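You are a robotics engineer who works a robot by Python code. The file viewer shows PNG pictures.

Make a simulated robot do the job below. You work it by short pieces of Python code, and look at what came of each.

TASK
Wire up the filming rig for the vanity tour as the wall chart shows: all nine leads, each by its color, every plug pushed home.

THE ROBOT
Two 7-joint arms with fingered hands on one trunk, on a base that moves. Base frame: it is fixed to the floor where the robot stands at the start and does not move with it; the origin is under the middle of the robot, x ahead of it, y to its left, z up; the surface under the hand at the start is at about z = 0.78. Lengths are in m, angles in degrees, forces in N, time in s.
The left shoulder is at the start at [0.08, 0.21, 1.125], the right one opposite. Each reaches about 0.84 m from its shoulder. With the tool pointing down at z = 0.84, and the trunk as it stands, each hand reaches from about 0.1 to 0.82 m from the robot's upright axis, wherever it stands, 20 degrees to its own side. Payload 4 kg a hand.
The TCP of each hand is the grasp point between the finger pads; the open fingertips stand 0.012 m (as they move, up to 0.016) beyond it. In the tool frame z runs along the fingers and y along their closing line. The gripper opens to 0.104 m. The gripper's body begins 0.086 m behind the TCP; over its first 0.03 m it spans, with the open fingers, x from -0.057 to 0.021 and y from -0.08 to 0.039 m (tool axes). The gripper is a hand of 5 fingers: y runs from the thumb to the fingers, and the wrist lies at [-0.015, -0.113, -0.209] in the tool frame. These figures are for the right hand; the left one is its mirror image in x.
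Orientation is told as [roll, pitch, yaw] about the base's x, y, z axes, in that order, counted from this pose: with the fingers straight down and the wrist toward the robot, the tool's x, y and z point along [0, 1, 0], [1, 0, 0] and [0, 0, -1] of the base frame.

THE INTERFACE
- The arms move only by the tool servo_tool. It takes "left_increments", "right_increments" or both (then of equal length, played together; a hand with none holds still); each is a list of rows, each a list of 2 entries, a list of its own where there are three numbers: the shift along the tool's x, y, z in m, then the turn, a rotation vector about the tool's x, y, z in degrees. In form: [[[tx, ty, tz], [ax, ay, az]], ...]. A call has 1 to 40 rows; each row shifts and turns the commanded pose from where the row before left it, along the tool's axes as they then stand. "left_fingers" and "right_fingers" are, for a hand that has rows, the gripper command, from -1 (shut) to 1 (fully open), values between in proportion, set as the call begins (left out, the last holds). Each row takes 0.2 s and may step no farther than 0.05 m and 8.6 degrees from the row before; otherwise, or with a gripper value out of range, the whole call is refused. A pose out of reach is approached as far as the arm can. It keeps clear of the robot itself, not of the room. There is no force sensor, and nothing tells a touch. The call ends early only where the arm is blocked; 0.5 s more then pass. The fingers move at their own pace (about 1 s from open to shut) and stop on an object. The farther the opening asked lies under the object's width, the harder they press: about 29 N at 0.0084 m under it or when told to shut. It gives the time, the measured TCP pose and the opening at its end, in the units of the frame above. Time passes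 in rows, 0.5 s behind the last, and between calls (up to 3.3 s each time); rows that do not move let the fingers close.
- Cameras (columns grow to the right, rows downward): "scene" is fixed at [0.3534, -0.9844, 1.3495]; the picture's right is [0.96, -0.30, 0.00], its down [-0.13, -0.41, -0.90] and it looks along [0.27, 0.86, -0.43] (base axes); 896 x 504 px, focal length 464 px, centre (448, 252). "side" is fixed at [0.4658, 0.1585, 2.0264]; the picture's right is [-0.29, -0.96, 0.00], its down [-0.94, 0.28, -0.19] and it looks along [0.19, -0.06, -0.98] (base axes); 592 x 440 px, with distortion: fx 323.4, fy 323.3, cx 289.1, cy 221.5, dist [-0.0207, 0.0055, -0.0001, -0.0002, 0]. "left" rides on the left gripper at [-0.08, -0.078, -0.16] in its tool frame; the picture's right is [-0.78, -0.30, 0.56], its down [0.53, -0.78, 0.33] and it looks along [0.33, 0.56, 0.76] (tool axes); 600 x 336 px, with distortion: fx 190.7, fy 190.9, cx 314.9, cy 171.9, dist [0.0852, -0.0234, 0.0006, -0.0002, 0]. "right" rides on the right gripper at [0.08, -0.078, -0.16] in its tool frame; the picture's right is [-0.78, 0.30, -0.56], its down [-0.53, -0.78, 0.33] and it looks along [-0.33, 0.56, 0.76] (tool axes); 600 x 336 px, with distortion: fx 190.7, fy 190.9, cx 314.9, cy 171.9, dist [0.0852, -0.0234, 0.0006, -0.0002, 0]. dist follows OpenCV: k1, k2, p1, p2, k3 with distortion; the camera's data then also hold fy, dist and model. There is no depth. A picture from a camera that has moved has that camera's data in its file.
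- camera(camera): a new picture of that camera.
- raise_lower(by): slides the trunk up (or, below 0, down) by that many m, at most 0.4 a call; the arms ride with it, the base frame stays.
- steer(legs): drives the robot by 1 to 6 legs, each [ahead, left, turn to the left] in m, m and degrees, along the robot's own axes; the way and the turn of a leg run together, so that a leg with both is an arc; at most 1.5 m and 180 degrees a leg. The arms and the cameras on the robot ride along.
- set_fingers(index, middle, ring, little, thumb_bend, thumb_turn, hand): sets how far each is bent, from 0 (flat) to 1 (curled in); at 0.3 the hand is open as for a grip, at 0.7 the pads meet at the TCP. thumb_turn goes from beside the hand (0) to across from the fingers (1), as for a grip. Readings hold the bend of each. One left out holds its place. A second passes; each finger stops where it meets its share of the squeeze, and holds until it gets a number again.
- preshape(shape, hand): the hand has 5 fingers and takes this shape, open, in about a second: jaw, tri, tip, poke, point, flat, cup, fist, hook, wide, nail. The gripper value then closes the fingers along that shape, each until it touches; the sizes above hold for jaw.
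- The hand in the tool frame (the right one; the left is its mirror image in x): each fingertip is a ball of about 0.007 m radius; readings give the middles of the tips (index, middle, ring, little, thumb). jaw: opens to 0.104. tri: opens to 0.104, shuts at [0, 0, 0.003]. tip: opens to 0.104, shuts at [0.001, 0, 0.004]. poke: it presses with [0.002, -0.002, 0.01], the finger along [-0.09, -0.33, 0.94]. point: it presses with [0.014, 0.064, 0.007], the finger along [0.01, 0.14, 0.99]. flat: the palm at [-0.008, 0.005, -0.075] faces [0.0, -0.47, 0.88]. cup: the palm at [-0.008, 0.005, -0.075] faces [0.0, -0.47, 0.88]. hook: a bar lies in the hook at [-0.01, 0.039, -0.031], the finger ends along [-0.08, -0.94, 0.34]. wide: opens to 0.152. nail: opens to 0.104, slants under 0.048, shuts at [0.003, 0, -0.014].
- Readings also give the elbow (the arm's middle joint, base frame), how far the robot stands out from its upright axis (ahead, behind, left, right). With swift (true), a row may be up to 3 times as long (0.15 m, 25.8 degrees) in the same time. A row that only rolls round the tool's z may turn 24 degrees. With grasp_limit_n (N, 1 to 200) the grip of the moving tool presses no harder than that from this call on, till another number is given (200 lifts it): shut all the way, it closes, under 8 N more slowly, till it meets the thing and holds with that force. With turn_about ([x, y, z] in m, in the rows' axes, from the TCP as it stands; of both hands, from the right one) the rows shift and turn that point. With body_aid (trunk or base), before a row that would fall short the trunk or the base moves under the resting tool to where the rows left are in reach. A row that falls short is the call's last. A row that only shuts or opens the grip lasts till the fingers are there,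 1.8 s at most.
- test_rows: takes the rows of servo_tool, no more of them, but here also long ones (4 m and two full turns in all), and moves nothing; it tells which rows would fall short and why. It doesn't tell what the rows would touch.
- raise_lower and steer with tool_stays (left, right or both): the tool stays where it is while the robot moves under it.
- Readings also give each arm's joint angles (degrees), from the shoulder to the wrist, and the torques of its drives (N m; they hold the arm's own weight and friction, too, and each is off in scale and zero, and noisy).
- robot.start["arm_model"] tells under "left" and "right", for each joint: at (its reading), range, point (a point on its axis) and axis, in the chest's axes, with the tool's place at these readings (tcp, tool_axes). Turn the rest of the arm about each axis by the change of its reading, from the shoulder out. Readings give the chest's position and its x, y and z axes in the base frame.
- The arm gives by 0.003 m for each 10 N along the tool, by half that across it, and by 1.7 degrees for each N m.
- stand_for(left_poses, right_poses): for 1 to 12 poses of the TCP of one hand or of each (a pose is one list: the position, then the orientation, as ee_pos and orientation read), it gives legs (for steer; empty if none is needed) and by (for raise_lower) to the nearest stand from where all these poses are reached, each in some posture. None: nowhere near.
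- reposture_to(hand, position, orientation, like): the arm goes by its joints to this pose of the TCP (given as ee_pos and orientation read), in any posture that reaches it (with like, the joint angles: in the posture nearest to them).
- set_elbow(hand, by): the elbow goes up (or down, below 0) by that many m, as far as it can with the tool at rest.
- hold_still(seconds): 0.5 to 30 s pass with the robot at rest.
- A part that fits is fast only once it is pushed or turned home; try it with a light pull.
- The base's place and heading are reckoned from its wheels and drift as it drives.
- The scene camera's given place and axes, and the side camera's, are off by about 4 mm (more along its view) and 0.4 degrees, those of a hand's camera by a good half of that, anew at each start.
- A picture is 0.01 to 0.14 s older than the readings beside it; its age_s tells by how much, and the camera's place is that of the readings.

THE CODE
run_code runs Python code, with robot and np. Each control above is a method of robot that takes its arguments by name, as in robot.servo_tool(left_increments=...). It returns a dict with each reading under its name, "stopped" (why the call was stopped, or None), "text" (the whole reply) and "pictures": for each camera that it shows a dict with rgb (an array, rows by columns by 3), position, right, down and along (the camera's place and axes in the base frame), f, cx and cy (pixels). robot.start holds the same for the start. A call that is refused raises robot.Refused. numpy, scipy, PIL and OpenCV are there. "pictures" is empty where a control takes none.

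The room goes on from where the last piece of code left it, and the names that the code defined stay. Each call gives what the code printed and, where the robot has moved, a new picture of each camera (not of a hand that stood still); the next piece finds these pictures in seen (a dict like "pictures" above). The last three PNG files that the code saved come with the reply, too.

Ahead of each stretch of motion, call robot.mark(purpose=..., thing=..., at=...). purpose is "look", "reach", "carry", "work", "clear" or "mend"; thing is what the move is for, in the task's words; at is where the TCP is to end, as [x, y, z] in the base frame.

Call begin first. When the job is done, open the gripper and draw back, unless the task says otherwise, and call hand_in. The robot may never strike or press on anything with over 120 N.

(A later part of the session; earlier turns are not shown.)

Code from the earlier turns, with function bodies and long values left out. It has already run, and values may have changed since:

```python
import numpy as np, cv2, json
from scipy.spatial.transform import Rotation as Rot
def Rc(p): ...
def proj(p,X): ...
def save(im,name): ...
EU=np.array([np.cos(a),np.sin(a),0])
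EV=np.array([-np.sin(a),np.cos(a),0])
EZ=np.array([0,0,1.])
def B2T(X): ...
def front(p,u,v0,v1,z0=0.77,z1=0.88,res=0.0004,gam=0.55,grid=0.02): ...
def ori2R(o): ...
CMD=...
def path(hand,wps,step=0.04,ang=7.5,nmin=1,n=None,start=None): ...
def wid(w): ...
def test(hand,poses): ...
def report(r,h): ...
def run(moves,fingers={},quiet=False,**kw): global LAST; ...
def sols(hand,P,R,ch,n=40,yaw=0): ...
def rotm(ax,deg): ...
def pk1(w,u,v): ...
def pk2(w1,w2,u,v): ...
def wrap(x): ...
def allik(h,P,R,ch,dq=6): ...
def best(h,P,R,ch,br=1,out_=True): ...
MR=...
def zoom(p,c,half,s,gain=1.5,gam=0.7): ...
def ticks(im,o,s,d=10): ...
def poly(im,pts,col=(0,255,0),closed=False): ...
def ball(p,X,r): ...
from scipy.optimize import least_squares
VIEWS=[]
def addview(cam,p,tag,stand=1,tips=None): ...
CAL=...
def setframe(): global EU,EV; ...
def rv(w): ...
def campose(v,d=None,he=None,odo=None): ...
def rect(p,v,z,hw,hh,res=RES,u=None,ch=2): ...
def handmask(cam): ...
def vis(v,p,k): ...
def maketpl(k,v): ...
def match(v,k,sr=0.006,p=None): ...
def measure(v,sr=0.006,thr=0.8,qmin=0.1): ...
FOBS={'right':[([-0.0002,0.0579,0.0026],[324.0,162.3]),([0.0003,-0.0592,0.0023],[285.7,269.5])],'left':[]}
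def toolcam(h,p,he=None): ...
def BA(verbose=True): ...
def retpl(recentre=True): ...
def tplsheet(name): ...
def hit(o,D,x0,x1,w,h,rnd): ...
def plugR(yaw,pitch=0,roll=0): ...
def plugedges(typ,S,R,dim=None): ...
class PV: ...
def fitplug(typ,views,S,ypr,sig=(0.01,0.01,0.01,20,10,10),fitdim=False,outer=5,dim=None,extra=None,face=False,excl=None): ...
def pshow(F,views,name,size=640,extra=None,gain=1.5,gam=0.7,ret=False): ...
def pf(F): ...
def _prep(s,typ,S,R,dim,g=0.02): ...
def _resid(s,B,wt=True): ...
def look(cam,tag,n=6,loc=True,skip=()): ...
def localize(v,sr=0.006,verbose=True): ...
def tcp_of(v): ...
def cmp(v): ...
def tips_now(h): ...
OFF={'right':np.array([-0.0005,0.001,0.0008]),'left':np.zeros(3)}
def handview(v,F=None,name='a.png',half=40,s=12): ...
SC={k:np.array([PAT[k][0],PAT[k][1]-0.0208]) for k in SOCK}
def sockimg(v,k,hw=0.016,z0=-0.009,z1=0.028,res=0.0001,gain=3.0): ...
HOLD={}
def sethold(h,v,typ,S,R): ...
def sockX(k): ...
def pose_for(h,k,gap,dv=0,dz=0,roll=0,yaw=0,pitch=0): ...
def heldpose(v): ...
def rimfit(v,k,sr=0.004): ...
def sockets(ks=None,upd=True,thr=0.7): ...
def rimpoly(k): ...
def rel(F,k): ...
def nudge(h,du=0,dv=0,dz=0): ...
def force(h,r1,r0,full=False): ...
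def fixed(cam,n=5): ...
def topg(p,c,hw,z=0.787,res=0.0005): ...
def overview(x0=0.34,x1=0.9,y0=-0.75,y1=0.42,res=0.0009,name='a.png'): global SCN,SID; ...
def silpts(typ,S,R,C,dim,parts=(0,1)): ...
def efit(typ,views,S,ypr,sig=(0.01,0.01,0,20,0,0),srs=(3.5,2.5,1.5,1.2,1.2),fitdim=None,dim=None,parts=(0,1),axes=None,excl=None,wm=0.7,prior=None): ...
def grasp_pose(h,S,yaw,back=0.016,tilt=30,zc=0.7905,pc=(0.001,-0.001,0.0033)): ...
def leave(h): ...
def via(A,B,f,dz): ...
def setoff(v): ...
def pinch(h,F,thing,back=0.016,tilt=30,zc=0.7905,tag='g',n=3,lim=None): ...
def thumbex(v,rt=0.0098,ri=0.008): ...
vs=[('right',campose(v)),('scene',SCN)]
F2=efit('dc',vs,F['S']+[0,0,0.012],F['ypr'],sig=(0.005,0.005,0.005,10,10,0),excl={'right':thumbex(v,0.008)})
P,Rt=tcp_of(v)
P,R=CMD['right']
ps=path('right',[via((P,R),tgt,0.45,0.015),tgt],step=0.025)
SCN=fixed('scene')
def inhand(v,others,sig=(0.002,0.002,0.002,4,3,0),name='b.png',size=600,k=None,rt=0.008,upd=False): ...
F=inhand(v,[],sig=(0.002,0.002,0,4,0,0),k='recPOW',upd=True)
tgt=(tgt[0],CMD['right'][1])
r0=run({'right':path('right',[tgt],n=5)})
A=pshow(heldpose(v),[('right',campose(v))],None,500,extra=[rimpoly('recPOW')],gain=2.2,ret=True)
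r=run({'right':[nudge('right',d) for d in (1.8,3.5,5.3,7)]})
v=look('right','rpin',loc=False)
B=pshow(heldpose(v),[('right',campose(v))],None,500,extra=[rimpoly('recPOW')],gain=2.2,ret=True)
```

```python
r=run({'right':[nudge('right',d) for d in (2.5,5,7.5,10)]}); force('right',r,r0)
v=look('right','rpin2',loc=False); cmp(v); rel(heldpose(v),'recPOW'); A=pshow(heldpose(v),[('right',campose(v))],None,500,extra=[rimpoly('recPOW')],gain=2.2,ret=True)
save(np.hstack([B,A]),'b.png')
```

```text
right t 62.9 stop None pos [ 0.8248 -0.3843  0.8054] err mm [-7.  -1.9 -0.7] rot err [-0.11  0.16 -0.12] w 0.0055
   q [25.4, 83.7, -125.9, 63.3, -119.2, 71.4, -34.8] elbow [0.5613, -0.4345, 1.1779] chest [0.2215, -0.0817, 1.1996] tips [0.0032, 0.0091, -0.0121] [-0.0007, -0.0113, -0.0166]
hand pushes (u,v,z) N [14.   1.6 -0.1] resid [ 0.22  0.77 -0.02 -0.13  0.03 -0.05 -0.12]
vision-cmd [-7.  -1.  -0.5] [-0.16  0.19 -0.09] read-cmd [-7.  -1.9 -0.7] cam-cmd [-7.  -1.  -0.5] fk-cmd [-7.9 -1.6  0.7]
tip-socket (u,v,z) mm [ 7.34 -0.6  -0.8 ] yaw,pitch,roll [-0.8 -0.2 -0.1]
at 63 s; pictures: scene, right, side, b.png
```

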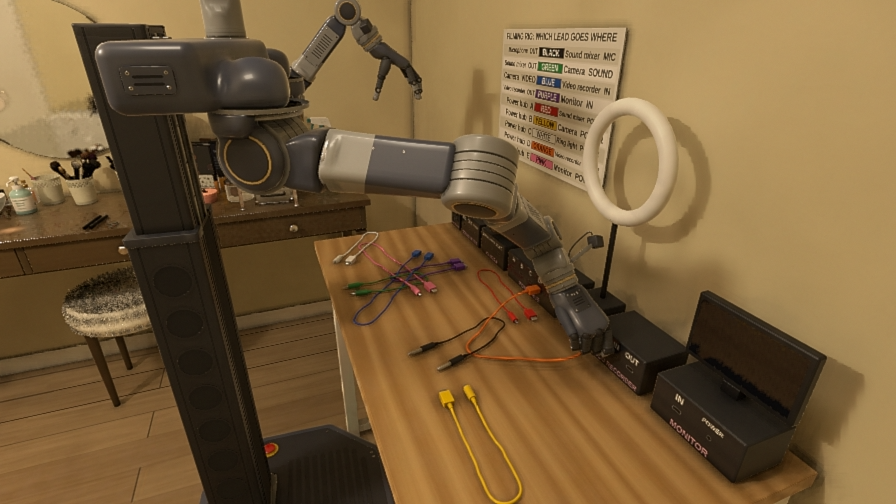

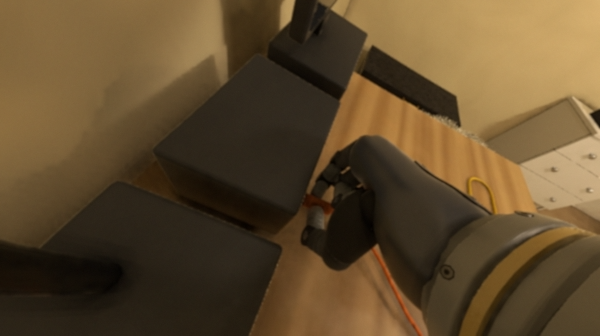

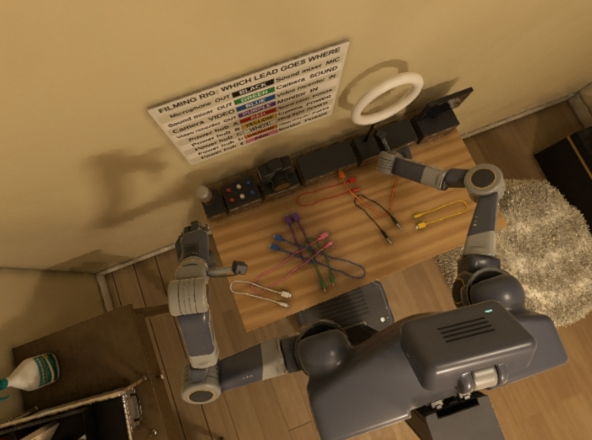

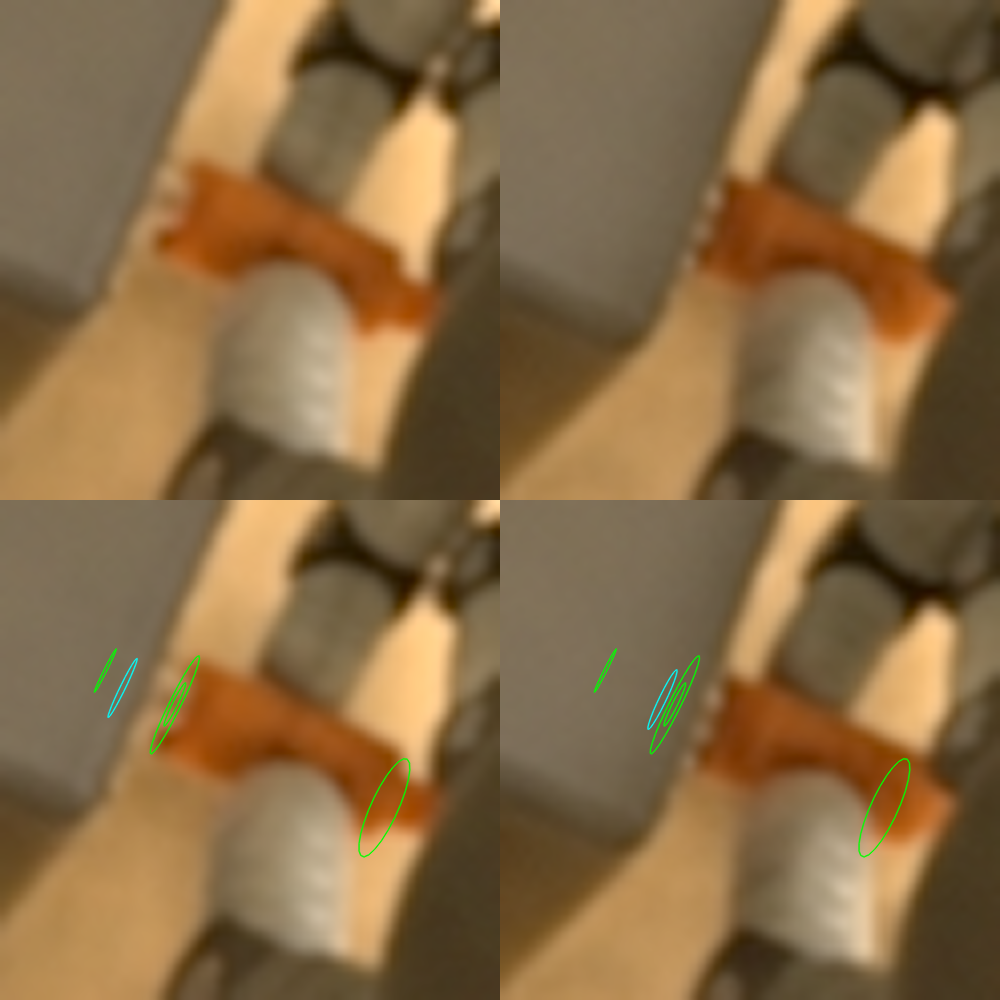

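```python
BOX={'mic':[0.319,0.249,0.07],'mix':[0.236,0.103,0.09],'cam':[0.087,-0.049,0.10],'hub':[-0.073,-0.2895,0.09],'ring':[-0.312,-0.390,0.09],'rec':[-0.412,-0.552,0.09],'mon':[-0.577,-0.737,0.10]}
EP={'zt':0.852,'r':0.0025}
for b,(v0,v1,dp) in BOX.items(): EP[b+'L']=v0; EP[b+'R']=v1; EP[b+'F']=0.0; EP[b+'B']=dp
def edgepts(C,key,ts,ep):
    """silhouette points on the rounded top edge; C camera in table frame"""
    b,side=key[:-1],key[-1]; r=ep['r']; uf=CAL['uf']
    if side in 'FB':
        ax=0; sg=-1 if side=='F' else 1; c=uf+ep[key]-sg*r; P=np.c_[np.full(len(ts),c),ep[b+'L']+(ep[b+'R']-ep[b+'L'])*ts,np.full(len(ts),ep['zt']-r)]
    else:
        ax=1; sg=1 if side=='L' else -1; c=ep[key]-sg*r; P=np.c_[uf+0.005+(ep[b+'B']-0.01)*ts,np.full(len(ts),c),np.full(len(ts),ep['zt']-r)]
    d=np.array([(c-C[ax])*sg,ep['zt']-r-C[2]]); n=np.array([-d[1],d[0]])/np.linalg.norm(d)
    P[:,ax]+=sg*r*n[0]; P[:,2]+=r*n[1]
    return P@np.array([EU,EV,EZ]),d[0]>0.004
def edgeobs(v,sr=2.5):
    p=campose(v); C=B2T(p['position']); out=[]; L=np.ascontiguousarray(p['f32'][:,:,0]); H,W=L.shape
    for b in BOX:
        for side in 'FLRB':
            if side=='B' and b in('mic','cam','mon'): continue
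            ts=np.linspace(0.08,0.92,14); X,ok=edgepts(C,b+side,ts,EP)
            if not ok: continue
            Y=(X-p['position'])@Rc(p).T; m=(Y[:,2]>0.03)&(np.hypot(Y[:,0],Y[:,1])<1.75*Y[:,2])&(np.linalg.norm(Y,axis=1)<0.45)
            uv=proj(p,X); m&=(uv>5).all(1)&(uv[:,0]<W-6)&(uv[:,1]<H-6)
            if m.sum()<3: continue
            ts=ts[m];X=X[m];uv=uv[m]; tg=proj(p,edgepts(C,b+side,ts+1e-3,EP)[0])-uv; tg/=np.linalg.norm(tg,axis=1)[:,None]; n=np.c_[-tg[:,1],tg[:,0]]
            outw={'F':-EU,'B':EU,'L':EV,'R':-EV}[side]; n*=np.sign(((proj(p,X+1e-3*outw)-uv)*n).sum(1))[:,None]
            ss=np.arange(-sr-0.5,sr+0.51,0.0625); pr=sum(cv2.remap(L,*[(uv[:,None,k]+ss[None]*n[:,None,k]+e*tg[:,None,k]).astype(np.float32) for k in (0,1)],cv2.INTER_CUBIC) for e in(-2,-1,0,1,2))/5
            g=pr[:,16:]-pr[:,:-16]; j=g.argmax(1); gm=g.max(1); m=(j>0)&(j<g.shape[1]-1)&(gm>9)&(handmask(v['cam'])[uv[:,1].astype(int),uv[:,0].astype(int)]==0)
            if m.sum()>=4: out.append((b+side,ts[m],(uv+n*ss[8:-8][j][:,None])[m],n[m]))
    return out
def eres(p,eo,ep): 
    C=B2T(p['position']); return [((proj(p,edgepts(C,k,ts,ep)[0])-uv)*n).sum(1) for k,ts,uv,n in eo]
def rob(e,c=2): return np.sign(e)*np.sqrt(2*c*c*(np.sqrt(1+e*e/c/c)-1)+1e-14)
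def fitedges(views,srs=(6,2.5,2)):
    for sr in srs:
        eos=[(campose(v),edgeobs(v,sr)) for v in views]; keys=['zt','r']+sorted({e[0] for p,eo in eos for e in eo}); x0=np.array([EP[k] for k in keys])
        f=lambda x: np.r_[rob(np.concatenate(sum([eres(p,eo,{**EP,**dict(zip(keys,x))}) for p,eo in eos],[]))/0.3),(x-x0)/np.r_[0.002,0.0005,[0.005]*(len(keys)-2)]]
        s=least_squares(f,x0,x_scale=1e-3,method='lm'); EP.update(dict(zip(keys,s.x)))
    print({k:round(EP[k],4) for k in keys})
    for v,(p,eo) in zip(views,eos): print(v['cam'],v['tag'],[(e[0],len(r),round(float(np.median(r)),2)) for e,r in zip(eo,eres(p,eo,EP))])
good=[w for w in VIEWS if w['cam']=='right' and len(w['obs'])>=5]
for w in good: measure(w,0.003)
BA(False); sockets(['D','E','ring','recPOW','recIN','recOUT','monIN','monPOW'])
fitedges(good)
```

```text
uf 0.8086+-0.0008 ang 4.34+-0.11 odo {0: array([-0.0009,  0.0002, -0.0007])}
left [ 1.2 -1.   0.4] [0.04 0.16 0.11] +- [0.6 0.8 1.1]
right [ 1.3  1.7 -1.5] [-0.09  0.13  0.05] +- [0.5 0.6 1. ]
scene [-1.6 -0.2  3.1] [-0.05 -0.04 -0.03] +- [2.7 2.8 3.3]
D [-0.2204  0.8199] [('rP2', [-0.2, 0.0], 0.85, 0.7), ('rhov1', [0.0, 0.0], 0.94, 1.26)]
E [-0.2606  0.8199] [('rhov1', [0.1, -0.1], 0.82, 1.17), ('rdown1', [-0.1, 0.1], 0.79, 1.38), ('rgrip1', [0.1, -0.1], 0.8, 1.38)]
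ring [-0.3506  0.8197] [('rP0', [-0.5, -1.1], 0.91, 0.25), ('rP1', [-0.3, -0.5], 0.87, 0.24), ('rP2', [-0.1, 0.1], 0.8, 0.51), ('sP0', [-0.3, 0.3], 0.89, 0.27), ('rhov1', [-0.1, 0.1], 0.89, 0.85), ('rdown1', [-0.1, 0.1], 0.92, 0.99), ('rgrip1', [-0.1, 0.1], 0.93, 0.98), ('rhov2', [-0.1, -0.1], 0.91, 1.42), ('rgrip2', [0.1, 0.1], 0.9, 1.55), ('rrp70', [0.3, -0.7], 0.88, 0.59)]
recPOW [-0.4408  0.8196] [('rP0', [-0.4, -0.3], 0.91, 0.22), ('rP1', [-0.6, 0.5], 0.97, 0.21), ('rP2', [0.0, 0.1], 0.81, 0.35), ('sP0', [0.4, 0.3], 0.8, 0.31), ('rhov1', [-0.2, 0.1], 0.79, 0.49), ('rdown1', [0.0, 0.1], 0.83, 0.56), ('rgrip1', [-0.2, 0.1], 0.83, 0.55), ('rhov2', [0.0, -0.1], 0.91, 0.93), ('rgrip2', [0.0, 0.1], 0.91, 0.97), ('rnail0', [0.0, -0.1], 0.9, 0.91), ('rrp70', [0.0, -0.7], 0.9, 0.38)]
recIN [-0.4809  0.8195] [('rP2', [-0.0, 0.2], 0.76, 0.3), ('sP0', [0.8, -0.0], 0.83, 0.33), ('rhov1', [-0.0, 0.2], 0.84, 0.4), ('rdown1', [-0.0, 0.2], 0.8, 0.45), ('rgrip1', [-0.2, 0.2], 0.78, 0.44), ('rhov2', [-0.0, 0.2], 0.84, 0.71), ('rgrip2', [-0.0, 0.2], 0.83, 0.74), ('rnail0', [-0.0, -0.0], 0.85, 0.7), ('rnail1', [-0.0, -0.2], 0.87, 0.88)]
recOUT [-0.521   0.8195] [('rP2', [-0.6, 0.1], 0.78, 0.25), ('sP0', [0.8, -0.1], 0.85, 0.35), ('rhov1', [-0.0, 0.3], 0.78, 0.33), ('rdown1', [-0.0, 0.1], 0.82, 0.37), ('rgrip1', [-0.0, 0.1], 0.8, 0.36), ('rhov2', [-0.0, 0.1], 0.86, 0.56), ('rgrip2', [-0.0, 0.1], 0.85, 0.58), ('rnail0', [-0.2, -0.1], 0.87, 0.55), ('rnail1', [-0.0, -0.1], 0.83, 0.68)]
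monIN [-0.6258  0.8195] [('sP0', [0.6, -0.0], 0.85, 0.42), ('rdown1', [-0.2, -0.0], 0.82, 0.24), ('rgrip1', [-0.4, 0.2], 0.74, 0.24), ('rhov2', [-0.2, -0.0], 0.86, 0.33), ('rgrip2', [-0.8, -0.0], 0.81, 0.34)]
monPOW [-0.685   0.8191] [('sP0', [0.0, 0.0], 0.87, 0.46)]
{'zt': np.float64(0.8546), 'r': np.float64(0.0023), 'hubR': np.float64(-0.2892), 'recB': np.float64(0.0982), 'ringR': np.float64(-0.3895)}
right P0 []
right P1 []
right P2 [('hubR', 4, 0.02), ('recB', 7, -0.07)]
right hov1 [('recB', 11, -0.11)]
right down1 [('recB', 10, 0.14)]
right grip1 [('recB', 10, -0.04)]
right D20 [('recB', 7, 0.18)]
right hov2 []
right grip2 []
right nail0 []
right rp70 [('ringR', 7, 0.03), ('recB', 13, -0.01)]
at 63 s; pictures: none, as the robot has not moved
```

```python
MG={}
for h in ['left','right']:
    A=[]
    for w in VIEWS:
        if w['cam']==h and w['tag'] not in('P0','P1'):
            R=Rc(w['raw']).T@MR[h]; A.append(R.T@(w['raw'].get('pos0',w['raw']['position'])-np.array(w['read'][h+'_ee_pos'])))
    print(h,np.mean(A,0),np.std(A,0),len(A)); MG[h]=np.mean(A,0)
MG['left']=MG['right']*[-1,1,1]
def fuse(w):
    h=w['cam']; p=w['raw']
    if h not in MG or 'pos0' in p or w['tag'] in('P0','P1') or (h=='left' and w['tag']=='P2'): return
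    p['pos0']=p['position'].copy(); R1=Rc(p).T@MR[h]; R2=ori2R(w['read'][h+'_orientation']); R=Rot.from_matrix([R1,R2]).mean().as_matrix()
    p['position']=(p['pos0']+np.array(w['read'][h+'_ee_pos'])+R@MG[h])/2; p['right'],p['down'],p['along']=MR[h]@R.T
for w in VIEWS: fuse(w)
MT={h:MG[h].copy() for h in MG}
_addview=addview
def addview(cam,p,tag,stand=1):
    v=_addview(cam,p,tag,stand); fuse(v); return v
FOBS['right']+=[([0.0018,0.0138,0.002],[311.3,193.0]),([0.0018,0.02,-0.0136],[321.0,184.2]),([0.0024,-0.0239,-0.0139],[307.9,224.5]),([0.002,-0.0208,-0.0148],[310.0,221.0])]
for it in range(2):
    if it: retpl(False)
    for w in VIEWS:
        if w['obs']: measure(w,0.003)
    BA(it==1)
sockets(['D','E','ring','recPOW']); tplsheet('a.png')
for w in VIEWS:
    if w['cam']=='right' and w['tag'] not in('P0','P1'): print(w['tag'],len(w['obs']),end=' '); cmp(w)
```

```text
left [-0.0793 -0.0781 -0.1581] [0. 0. 0.] 1
right [ 0.0797 -0.0783 -0.161 ] [0.0008 0.0008 0.0007] 16
uf 0.8091+-0.0007 ang 4.35+-0.11 odo {0: array([-0.001 , -0.0001, -0.0012])}
left [ 1.8 -1.1  1.4] [0.02 0.17 0.09] +- [0.6 0.8 1.1]
right [ 0.5  1.8 -0.6] [-0.04  0.15  0.01] +- [0.4 0.4 1. ]
scene [-0.6  0.8  3.7] [-0.06 -0.05 -0.07] +- [2.7 2.8 3.3]
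left P0 10 rms 0.05 max 0.14 camPOW d [-0.2 -0.  -0.2] [ 0.01  0.06 -0.02]
left P1 12 rms 0.09 max 0.22 C d [-0.3 -0.  -0.1] [-0.01  0.05 -0.04]
left P2 11 rms 0.09 max 0.23 A d [ 0.4 -0.1  0.1] [-0.01 -0.07  0.  ]
right P0 4 rms 0.06 max 0.13 B d [ 0.2  0.  -0.1] [-0.02 -0.01 -0.01]
right P1 6 rms 0.10 max 0.31 B d [-0.1 -0.9  0.2] [-0.05  0.01 -0.02]
right P2 8 rms 0.03 max 0.06 recOUT d [0.3 0.2 0.8] [ 0.03 -0.05 -0.02]
scene P0 19 rms 0.10 max 0.34 camSND d [-0.  0. -0.] [-0. -0.  0.]
right hov1 7 rms 0.03 max 0.04 nRing d [-0.1  0.5 -0.2] [0.03 0.02 0.  ]
right down1 7 rms 0.03 max 0.06 recPOW d [-0.5 -0.2  0.2] [-0.03  0.   -0.04]
right grip1 7 rms 0.04 max 0.07 recOUT d [-0.3  0.1 -0.5] [ 0.01  0.02 -0.03]
right D20 5 rms 0.06 max 0.14 C d [-0.4 -0.2 -0.4] [-0.01  0.02 -0.02]
right hov2 7 rms 0.03 max 0.05 recOUT d [-0.2  0.1  0. ] [-0.03  0.    0.  ]
right grip2 7 rms 0.02 max 0.07 monPOW d [ 0.6  0.7 -0.6] [0.1  0.01 0.05]
right nail0 6 rms 0.03 max 0.06 recPOW d [ 0.5 -0.2  0.6] [-0.06 -0.02  0.09]
right nail1 2 rms 0.03 max 0.03 nRec2 d [0.2 0.1 0.2] [-0.   -0.02 -0.01]
right rp70 5 rms 0.06 max 0.12 nRec1 d [ 0.  -0.1 -0.2] [-0.01  0.03 -0.01]
uf 0.8095+-0.0007 ang 4.32+-0.11 odo {0: array([-0.0002, -0.0004, -0.0001])}
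left [ 2.  -1.   1.5] [0.05 0.13 0.11] +- [0.6 0.8 1.1]
right [ 0.6  1.6 -0.3] [-0.1   0.13  0.01] +- [0.4 0.5 0.9]
scene [-0.5  1.1  3.6] [-0.05 -0.04 -0.05] +- [2.7 2.7 3.4]
D [-0.221   0.8185] [('rP2', [-0.0, 0.0], 0.85, 0.72)]
E [-0.2611  0.8185] [('rhov1', [-0.1, 0.0], 0.82, 1.21), ('rgrip1', [0.1, 0.0], 0.8, 1.42)]
ring [-0.3512  0.8184] [('rP0', [0.2, -0.5], 0.91, 0.25), ('rP1', [-0.0, -0.7], 0.87, 0.24), ('rP2', [-0.0, 0.1], 0.8, 0.52), ('sP0', [-0.0, 0.3], 0.89, 0.27), ('rhov1', [-0.0, 0.1], 0.9, 0.88), ('rdown1', [-0.0, 0.1], 0.93, 1.02), ('rgrip1', [-0.0, 0.1], 0.93, 1.01), ('rhov2', [-0.0, -0.1], 0.91, 1.45), ('rgrip2', [-0.0, -0.1], 0.9, 1.6), ('rrp70', [0.4, -0.7], 0.89, 0.63)]
recPOW [-0.4414  0.8184] [('rP0', [0.6, 0.2], 0.91, 0.23), ('rP1', [-0.6, 0.2], 0.97, 0.21), ('rP2', [0.2, 0.2], 0.82, 0.36), ('sP0', [0.6, 0.4], 0.8, 0.31), ('rhov1', [-0.2, 0.2], 0.8, 0.5), ('rdown1', [0.0, 0.2], 0.84, 0.57), ('rgrip1', [-0.2, 0.2], 0.83, 0.57), ('rhov2', [0.0, 0.0], 0.91, 0.96), ('rgrip2', [0.0, 0.0], 0.91, 1.0), ('rnail0', [0.0, -0.2], 0.91, 0.94), ('rrp70', [0.0, -0.6], 0.9, 0.4)]
P2 8 vision-cmd [-0.5  0.5 -0. ] [ 0.19  0.1  -0.16] read-cmd [-1.2 -0.2 -0.7] cam-cmd [-0.9  0.2 -0.8] fk-cmd [-1.5  0.2 -0. ]
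hov1 7 vision-cmd [-0.1  0.5  0.5] [ 0.05  0.24 -0.03] read-cmd [ 0.1 -0.3  0.9] cam-cmd [ 0.1 -0.1  0.7] fk-cmd [-1.1  0.5 -0.1]
down1 7 vision-cmd [0.4 0.3 3.2] [0.21 0.12 0.06] read-cmd [0.2 0.8 3.2] cam-cmd [1.  0.6 3. ] fk-cmd [ 0.3 -0.   3. ]
grip1 7 vision-cmd [ 0.5 -0.7  1. ] [0.25 0.25 0.05] read-cmd [ 0.6 -1.   1.9] cam-cmd [ 0.9 -0.9  1.5] fk-cmd [-0.7 -0.6  0.7]
D20 5 vision-cmd [-1.3 -0.7 -0.6] [-0.3  -0.08  0.01] read-cmd [-1.2 -0.5 -0.7] cam-cmd [-0.8 -0.5 -0.2] fk-cmd [-2.1 -2.6 -0.3]
hov2 7 vision-cmd [-0.2 -0.3  0.5] [-0.19  0.01 -0.03] read-cmd [-0.1 -0.3  0.7] cam-cmd [ 0.  -0.3  0.4] fk-cmd [-1.4 -0.5  0.5]
grip2 7 vision-cmd [ 0.8 -2.   5.7] [-0.35 -0.4  -0.12] read-cmd [ 1.2 -2.8  6. ] cam-cmd [ 0.1 -3.   6.4] fk-cmd [ 0.2 -3.4  6.6]
nail0 6 vision-cmd [ 0.6 -1.4  0.5] [-0.3  -0.02 -0.04] read-cmd [ 0.4 -0.9 -0.3] cam-cmd [-0.1 -1.  -0.2] fk-cmd [-2.4 -1.2 -0.4]
nail1 2 vision-cmd [-0.9 -0.9  0.3] [-0.16  0.14  0.11] read-cmd [-0.4 -0.9  0.7] cam-cmd [-1.1 -1.   0.1] fk-cmd [-4.5 -0.7 -0.5]
nail2 0 vision-cmd [-1.2 -1.9  1.3] [-0.2   0.18  0.38] read-cmd [-1.5 -2.6  1. ] cam-cmd [-1.2 -1.9  1.3] fk-cmd [-2.8 -1.1 -0.3]
nail3 0 vision-cmd [-0.8 -2.8  0.8] [-0.19  0.17  0.35] read-cmd [-0.5 -2.7  0.9] cam-cmd [-0.8 -2.8  0.8] fk-cmd [-2.4 -1.3  0.5]
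nail4 0 vision-cmd [-0.5 -0.6 -0.2] [-0.09  0.14  0.27] read-cmd [ 0.  -0.4  0. ] cam-cmd [-0.5 -0.6 -0.2] fk-cmd [-3.5 -0.7 -0.2]
rp70 5 vision-cmd [-0.4 -0.7 -0.1] [-0.29  0.36 -0.26] read-cmd [-0.3 -0.6  0. ] cam-cmd [-0.3 -0.5  0.1] fk-cmd [-1.7 -1.2  1.9]
rp3 0 vision-cmd [0.6 1.1 0.3] [-0.08  0.09  0.06] read-cmd [ 0.7  0.7 -0.1] cam-cmd [0.6 1.1 0.3] fk-cmd [-1.3  1.3  1.6]
rpin 0 vision-cmd [-1.7 -0.6 -0.1] [-0.13  0.07  0.03] read-cmd [-2.5 -0.5 -0.9] cam-cmd [-1.7 -0.6 -0.1] fk-cmd [-3.2 -0.9  0.5]
rpin2 0 vision-cmd [-6.7 -1.5 -1.1] [-0.14  0.18 -0.1 ] read-cmd [-7.  -1.9 -0.7] cam-cmd [-6.7 -1.5 -1.1] fk-cmd [-7.9 -1.6  0.7]
at 63 s; pictures: a.png
```

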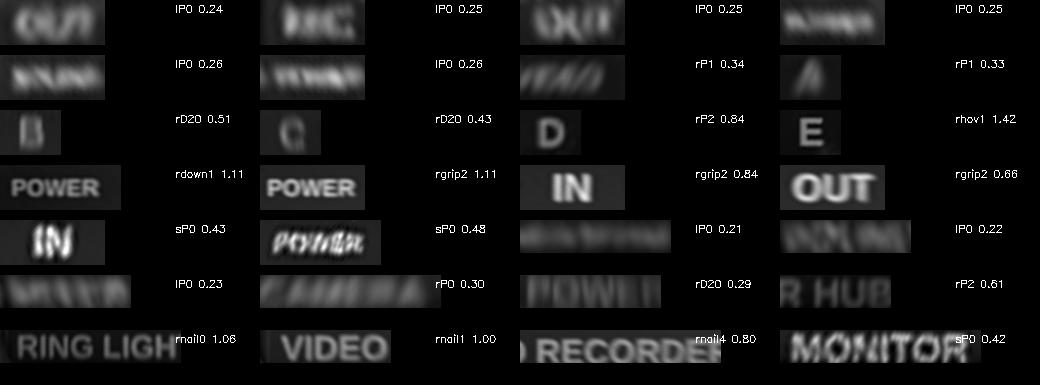

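```python
V={(v['cam'],v['tag']):v for v in VIEWS}
def VS(*ks): return [(k[0],campose(V[k])) for k in ks]
pf(efit('dc',VS(('right','P1'),('right','P2'),('right','hov1'),('scene','P0')),[0.657,-0.281,0.787],[-8,0,0],sig=(0.01,0.01,0.01,20,0,0)))
pf(efit('usb',VS(('right','P1'),('right','P2'),('right','down1'),('scene','P0')),[0.66,-0.246,0.787],[-15,0,0],sig=(0.01,0.01,0.01,20,0,0)))
pf(efit('dc',VS(('right','P1'),('right','P2'),('right','grip1'),('scene','P0')),[0.741,-0.218,0.787],[-90,0,0],sig=(0.01,0.01,0.01,20,0,0)))
pf(efit('usb',VS(('right','P1'),('right','P2'),('right','grip1'),('scene','P0')),[0.783,-0.218,0.787],[-90,0,0],sig=(0.01,0.01,0.01,20,0,0)))
pf(efit('dc',VS(('right','P1'),('right','P2'),('right','hov2'),('right','rp70'),('scene','P0')),[0.572,-0.385,0.787],[90,0,0],sig=(0.01,0.01,0.01,20,0,0)))
for za in (0.786,0.7875):
    w=V['right','nail3']; Ft=efit('dc',[('right',campose(w))],[0.661,-0.323,za],[-36,0,0],excl={'right':thumbex(w,0.008)}); sethold('right',w,'dc',Ft['S'],Ft['R']); print(za,HOLD['right']['S'])
    for t in ['rp70','rp3','rpin','rpin2']:
        w=V['right',t]; H=heldpose(w); e=Rot.from_matrix(H['R']).as_euler('ZYX',degrees=True)
        Ft=efit('dc',[('right',campose(w))],H['S']-(0.004*EU if t=='rpin2' else 0),[e[0],-e[1],0],sig=(0.003,0.002,0,4,0,0),srs=(2,1.5,1.2),axes=[EU,EV,EZ],excl={'right':thumbex(w,0.008)},parts=(0,) if 'in' in t else (0,1)); print(t,end=' '); rel(Ft,'recPOW')
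save(np.vstack([front(campose(V[k]),CAL['uf'],-0.56,-0.33,z0=0.775,z1=0.86,res=0.0002,grid=0.01) for k in [('right','grip2'),('right','nail1')]]),'a.png')
```

```text
dc S [ 0.6566 -0.282   0.7864] ypr [-8.  0.  0.] dim [27.8 12.5 12.5  9.   5.5  5.5] sd [0.22 0.2  0.26] [0.7 0.  0. ] 0.31
usb S [ 0.66   -0.2467  0.7873] ypr [-15.5   0.    0. ] dim [28.  18.8 11.2  9.  12.   4.2] sd [0.1  0.14 0.23] [0.5 0.  0. ] 0.23
dc S [ 0.7414 -0.2184  0.7857] ypr [-90.7   0.    0. ] dim [27.8 12.5 12.5  9.   5.5  5.5] sd [0.36 0.24 0.74] [0.4 0.  0. ] 0.21
usb S [ 0.7836 -0.2187  0.7858] ypr [-89.8   0.    0. ] dim [28.  18.8 11.2  9.  12.   4.2] sd [0.3  0.11 0.39] [0.5 0.  0. ] 0.24
dc S [ 0.5711 -0.3869  0.7858] ypr [91.7  0.   0. ] dim [27.8 12.5 12.5  9.   5.5  5.5] sd [0.24 0.5  0.27] [0.9 0.  0. ] 0.35
0.786 [ 0.0176 -0.0016 -0.0088]
rp70 tip-socket (u,v,z) mm [-69.49  -0.24   0.45] yaw,pitch,roll [-1.6 -1.  -0. ]
rp3 tip-socket (u,v,z) mm [-1.56  1.06  0.79] yaw,pitch,roll [-2.  -0.7  0. ]
rpin tip-socket (u,v,z) mm [ 2.82 -0.5   0.33] yaw,pitch,roll [-0.9 -0.7  0. ]
rpin2 tip-socket (u,v,z) mm [ 2.85 -1.3  -0.68] yaw,pitch,roll [-0.  -0.8  0. ]
0.7875 [ 0.0181 -0.0023 -0.0102]
rp70 tip-socket (u,v,z) mm [-69.35   0.5    1.95] yaw,pitch,roll [-1.6 -1.  -0. ]
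rp3 tip-socket (u,v,z) mm [-1.38  1.67  2.29] yaw,pitch,roll [-2.4 -0.7  0. ]
rpin tip-socket (u,v,z) mm [3.03 0.15 1.83] yaw,pitch,roll [-1.  -0.7  0. ]
rpin2 tip-socket (u,v,z) mm [ 3.02 -0.57  0.82] yaw,pitch,roll [-0.2 -0.8 -0. ]
at 63 s; pictures: a.png
```

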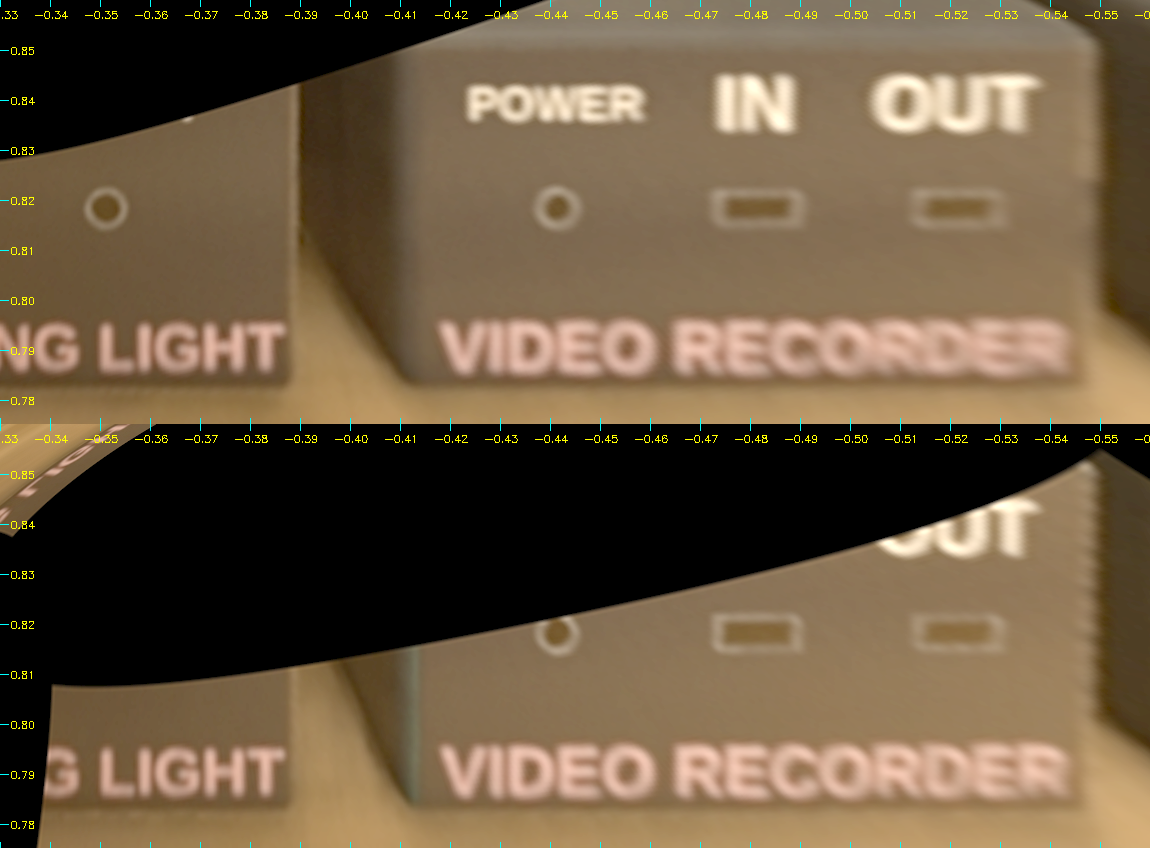

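```python
ZA=0.7866; ZT=0.781
for k in SC: SC[k][1]=0.8186
w=V['right','nail3']; Ft=efit('dc',[('right',campose(w))],[0.661,-0.323,ZA],[-36,0,0],excl={'right':thumbex(w,0.008)}); sethold('right',w,'dc',Ft['S'],Ft['R'])
def depth(v,k,back=0.0,name=None,size=500,rt=0.008):
    H=heldpose(v); e=Rot.from_matrix(H['R']).as_euler('ZYX',degrees=True); h=v['cam']
    Ft=efit(H['typ'],[(h,campose(v))],H['S']-back*EU,[e[0],-e[1],e[2]],sig=(0.004,0.002,0,4,0,0),srs=(2.5,1.5,1.2),axes=[EU,EV,EZ],excl={h:thumbex(v,rt)},parts=(0,))
    print('in hand shift',np.round(B2T(Ft['S']-H['S'])*1e3,1),end=' '); rel(Ft,k)
    return pshow(Ft,[(h,campose(v))],name,size,extra=[rimpoly(k)],gain=2.2,ret=name is None)
robot.mark(purpose='mend',thing='orange lead, round plug into video recorder POWER',at=CMD['right'][0].tolist())
r=run({'right':[nudge('right',0,a_,b_) for a_,b_ in [(0,-1.2),(1.2,-0.6),(1.2,0.6),(0,1.2),(-1.2,0.6),(-1.2,-0.6),(0,0)]]}); force('right',r,r0)
v=look('right','rpw',loc=False); cmp(v); depth(v,'recPOW',0.004,'b.png')
```

```text
right t 64.5 stop None pos [ 0.825  -0.3839  0.8059] err mm [-6.8 -1.5 -0.2] rot err [-0.12  0.26 -0.02] w 0.0054
   q [25.5, 83.9, -125.9, 63.6, -119.2, 71.5, -34.8] elbow [0.5619, -0.4396, 1.1791] chest [0.222, -0.0816, 1.1996] tips [0.0032, 0.0091, -0.0121] [0.0004, -0.0123, -0.0157]
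hand pushes (u,v,z) N [13.4  0.9 -1.2] resid [-0.35  0.29  0.14 -0.64  0.08  0.01 -0.13]
vision-cmd [-6.6 -1.1 -0.6] [-0.14  0.22  0.  ] read-cmd [-6.8 -1.5 -0.2] cam-cmd [-6.6 -1.1 -0.6] fk-cmd [-7.8 -1.4  1.8]
in hand shift [-4.1  0.9  0. ] tip-socket (u,v,z) mm [ 4.25 -0.18  0.22] yaw,pitch,roll [ 0.2 -0.8 -0.1]
at 65 s; pictures: scene, side, b.png
```

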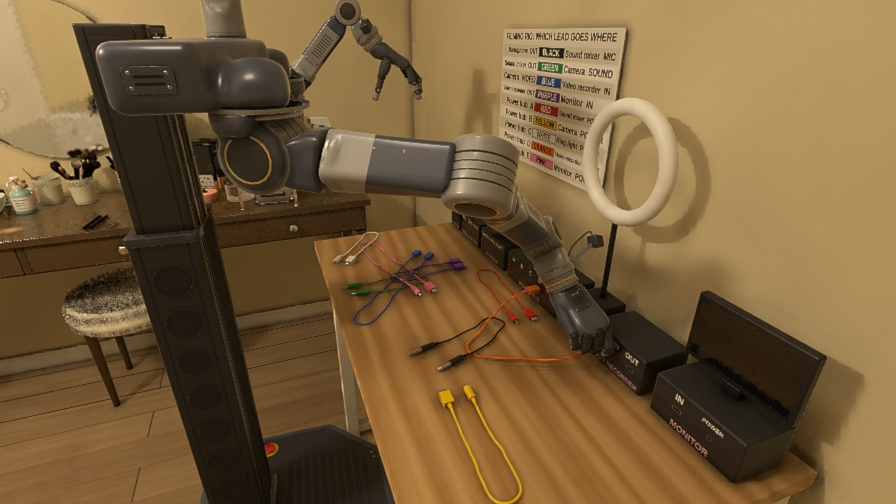

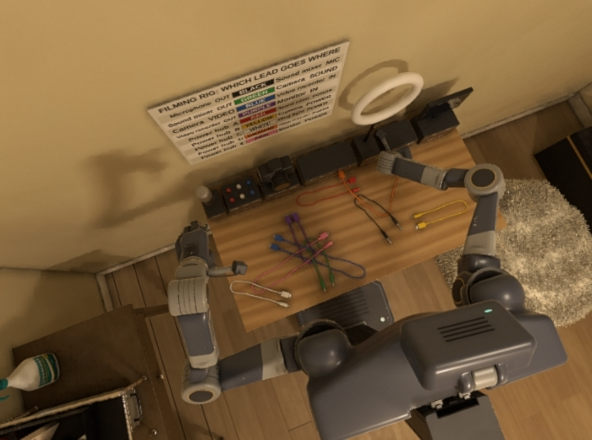

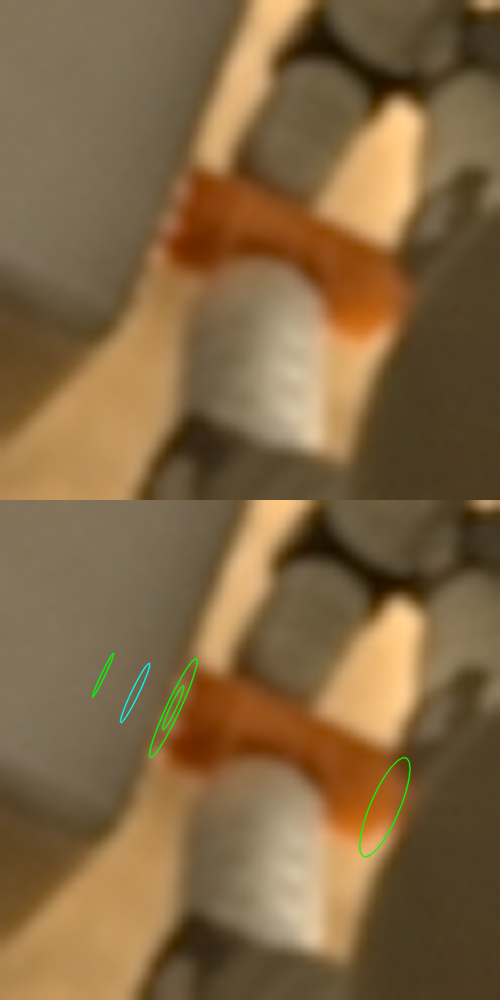

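```python
r=run({'right':[nudge('right',d) for d in (0,0,1.5,3,4.5)]},{'right':-1},grasp_limit_n=25); force('right',r,r0)
v=look('right','rpw2',loc=False); cmp(v); depth(v,'recPOW',0.005,'b.png',700)
```

```text
right t 65.9 stop None pos [ 0.8276 -0.383   0.8057] err mm [-8.6 -0.9 -0.4] rot err [-0.12  0.26 -0.12] w 0.0057
   q [25.0, 83.7, -125.8, 62.6, -118.9, 71.5, -35.2] elbow [0.5633, -0.4326, 1.1758] chest [0.2212, -0.0818, 1.1996] tips [0.0044, 0.0096, -0.0143] [0.0004, -0.0122, -0.0163]
hand pushes (u,v,z) N [16.7  1.  -0.8] resid [-0.12  0.68  0.11 -0.57  0.03 -0.03 -0.24]
vision-cmd [-8.8 -0.8 -1.1] [-0.14  0.28 -0.1 ] read-cmd [-8.6 -0.9 -0.4] cam-cmd [-8.8 -0.8 -1.1] fk-cmd [-10.2  -1.7   1.9]
in hand shift [-6.2  0.3  0. ] tip-socket (u,v,z) mm [ 4.5  -0.47 -0.29] yaw,pitch,roll [-0.4 -0.9 -0.1]
at 66 s; pictures: scene, side, b.png
```

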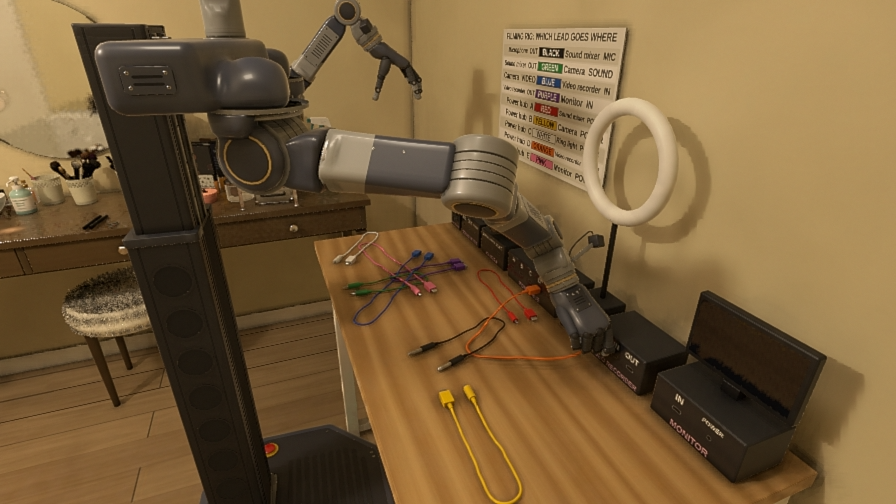

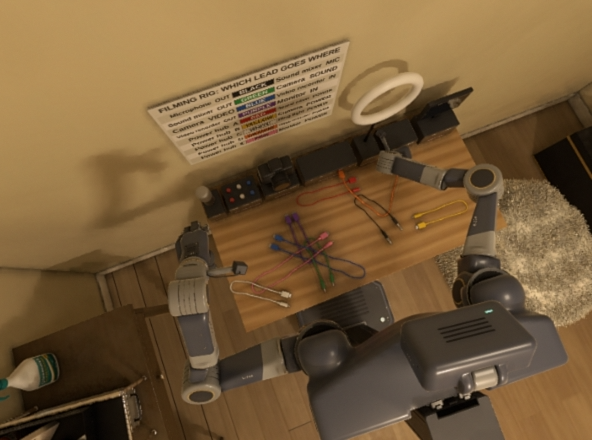

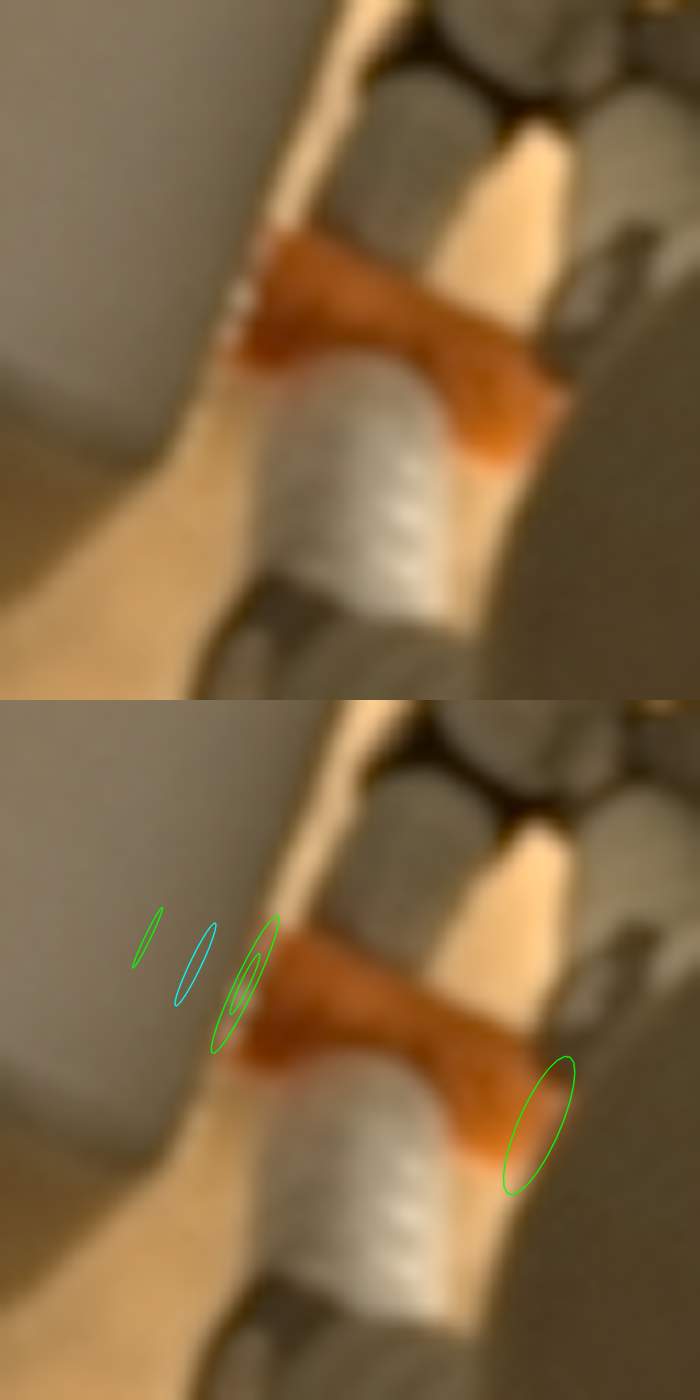

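```python
r=run({'right':[nudge('right',d) for d in (-4,-8,-11)]},{'right':-1},grasp_limit_n=18); force('right',r,r0)
v=look('right','rpb1',loc=False); cmp(v); A=depth(v,'recPOW',0.004)
r=run({'right':[nudge('right',d) for d in (-2,-4)]}); force('right',r,r0)
v=look('right','rpb2',loc=False); cmp(v); B=depth(v,'recPOW',0.004)
save(np.hstack([A,B]),'b.png')
```

```text
right t 66.7 stop None pos [ 0.825  -0.3836  0.8068] err mm [-0.3 -0.7  0.7] rot err [ 0.   -0.03  0.09] w 0.0051
   q [25.9, 84.2, -126.0, 64.7, -119.5, 71.6, -33.9] elbow [0.5621, -0.4399, 1.1799] chest [0.2244, -0.0801, 1.1984] tips [0.0039, 0.0095, -0.0128] [0.0, -0.0121, -0.0153]
hand pushes (u,v,z) N [1.4 1.7 1.2] resid [ 0.43  0.56  0.04  0.06  0.03 -0.05 -0.05]
vision-cmd [-0.3  0.1  0.6] [-0.04 -0.    0.05] read-cmd [-0.3 -0.7  0.7] cam-cmd [-0.3  0.1  0.6] fk-cmd [-1.8  1.4  0.6]
in hand shift [-3.4  0.6  0. ] tip-socket (u,v,z) mm [4.83 0.14 1.48] yaw,pitch,roll [-0.1 -0.6 -0. ]
right t 67.4 stop None pos [ 0.8234 -0.3822  0.8073] err mm [2.1 1.  1.2] rot err [ 0.1  -0.02  0.29] w 0.0051
   q [26.3, 84.5, -126.1, 65.6, -119.8, 71.6, -33.5] elbow [0.56, -0.4375, 1.1818] chest [0.2257, -0.0812, 1.1997] tips [0.0039, 0.0095, -0.0128] [0.0017, -0.0117, -0.0159]
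hand pushes (u,v,z) N [-4.5  0.5  0.9] resid [ 0.32  0.55 -0.02  0.05  0.02 -0.04 -0.05]
vision-cmd [2.4 0.7 0.7] [ 0.08 -0.04  0.22] read-cmd [2.1 1.  1.2] cam-cmd [2.4 0.7 0.7] fk-cmd [ 1.4 -0.   2.8]
in hand shift [-2.1  0.9  0. ] tip-socket (u,v,z) mm [4.89 0.82 1.61] yaw,pitch,roll [-0.7 -0.6  0.1]
at 67 s; pictures: scene, right, side, b.png
```

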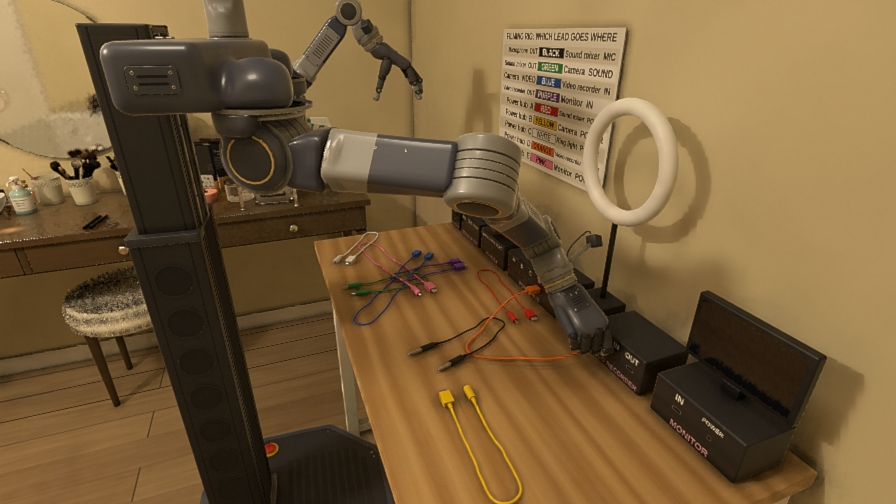

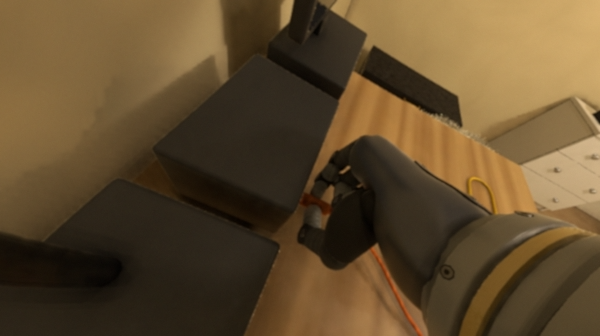

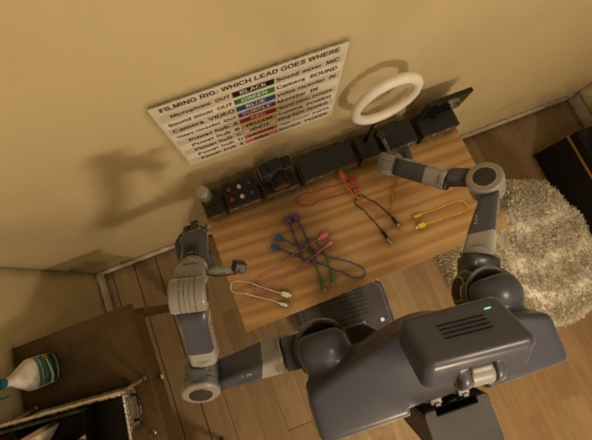

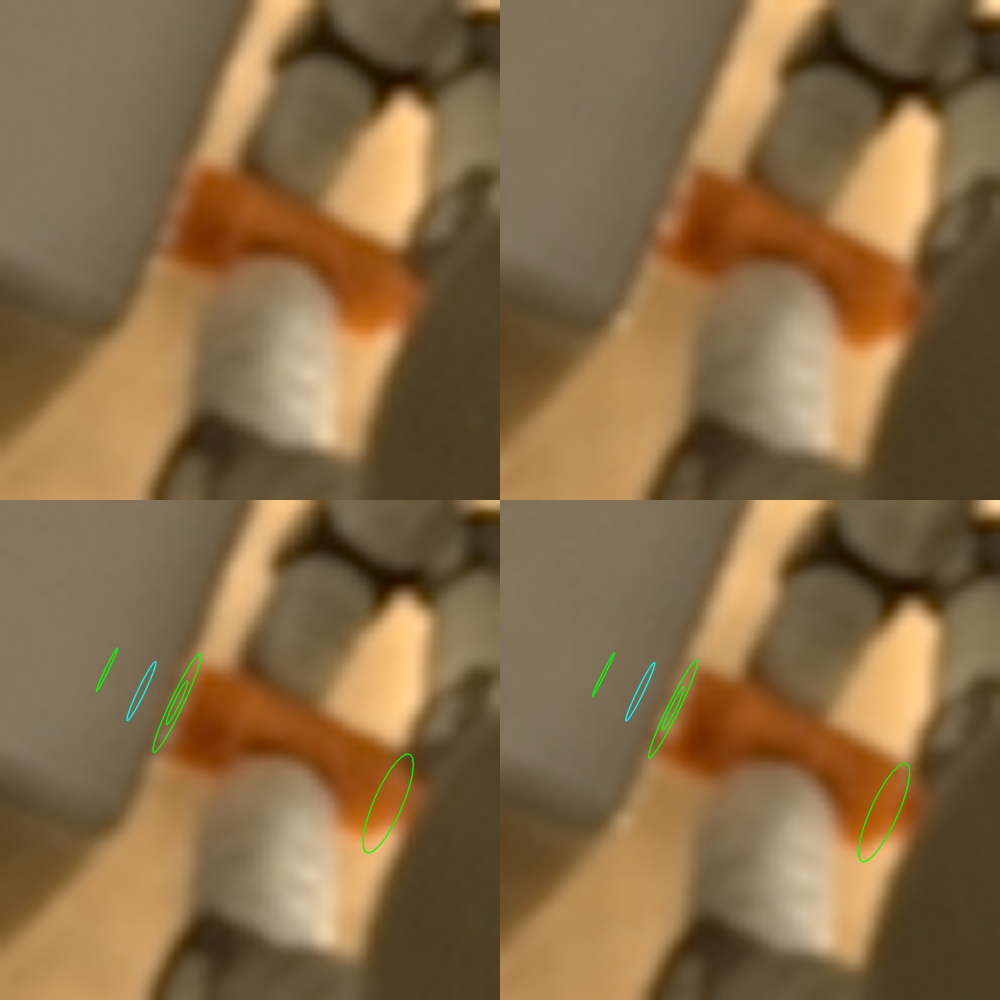

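```python
ps=[nudge('right',2.5),nudge('right',2.5),nudge('right',1),nudge('right',-6),nudge('right',-14),nudge('right',-19)]
robot.mark(purpose='mend',thing='orange lead, round plug into video recorder POWER',at=ps[-1][0].tolist())
r=run({'right':ps},{'right':wid(0.022)}); force('right',r,r0)
v=look('right','rpo',loc=False); cmp(v); SCN=fixed('scene')
Fh=efit('dc',[('right',campose(v))],sockX('recPOW')-0.006*EU,[CAL['ang'],0,0],sig=(0.004,0.002,0,4,0,0),srs=(2.5,1.5,1.2),axes=[EU,EV,EZ],parts=(0,)); rel(Fh,'recPOW')
pshow(Fh,[('right',campose(v)),('scene',SCN)],'b.png',700,extra=[rimpoly('recPOW')],gain=2.2)
```

```text
right t 69.0 stop None pos [ 0.8019 -0.3849  0.8061] err mm [-0.4 -0.3  0. ] rot err [ 0.   -0.03  0.29] w 0.0222
   q [28.5, 85.4, -127.2, 71.3, -121.0, 72.5, -30.1] elbow [0.5575, -0.4484, 1.1873] chest [0.2241, -0.0811, 1.1997] tips [0.0031, 0.0191, -0.0128] [0.0031, -0.0189, -0.0153]
hand pushes (u,v,z) N [-1.7  1.2  1.8] resid [-0.08 -0.24  0.38 -0.51  0.07  0.02 -0.08]
vision-cmd [-0.5  0.  -0. ] [-0.08  0.    0.19] read-cmd [-0.4 -0.3  0. ] cam-cmd [-0.5  0.  -0. ] fk-cmd [-2.5  0.6  1.8]
tip-socket (u,v,z) mm [3.69 0.21 0.  ] yaw,pitch,roll [ 0.5 -0.   0. ]
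at 69 s; pictures: scene, right, side, b.png
```

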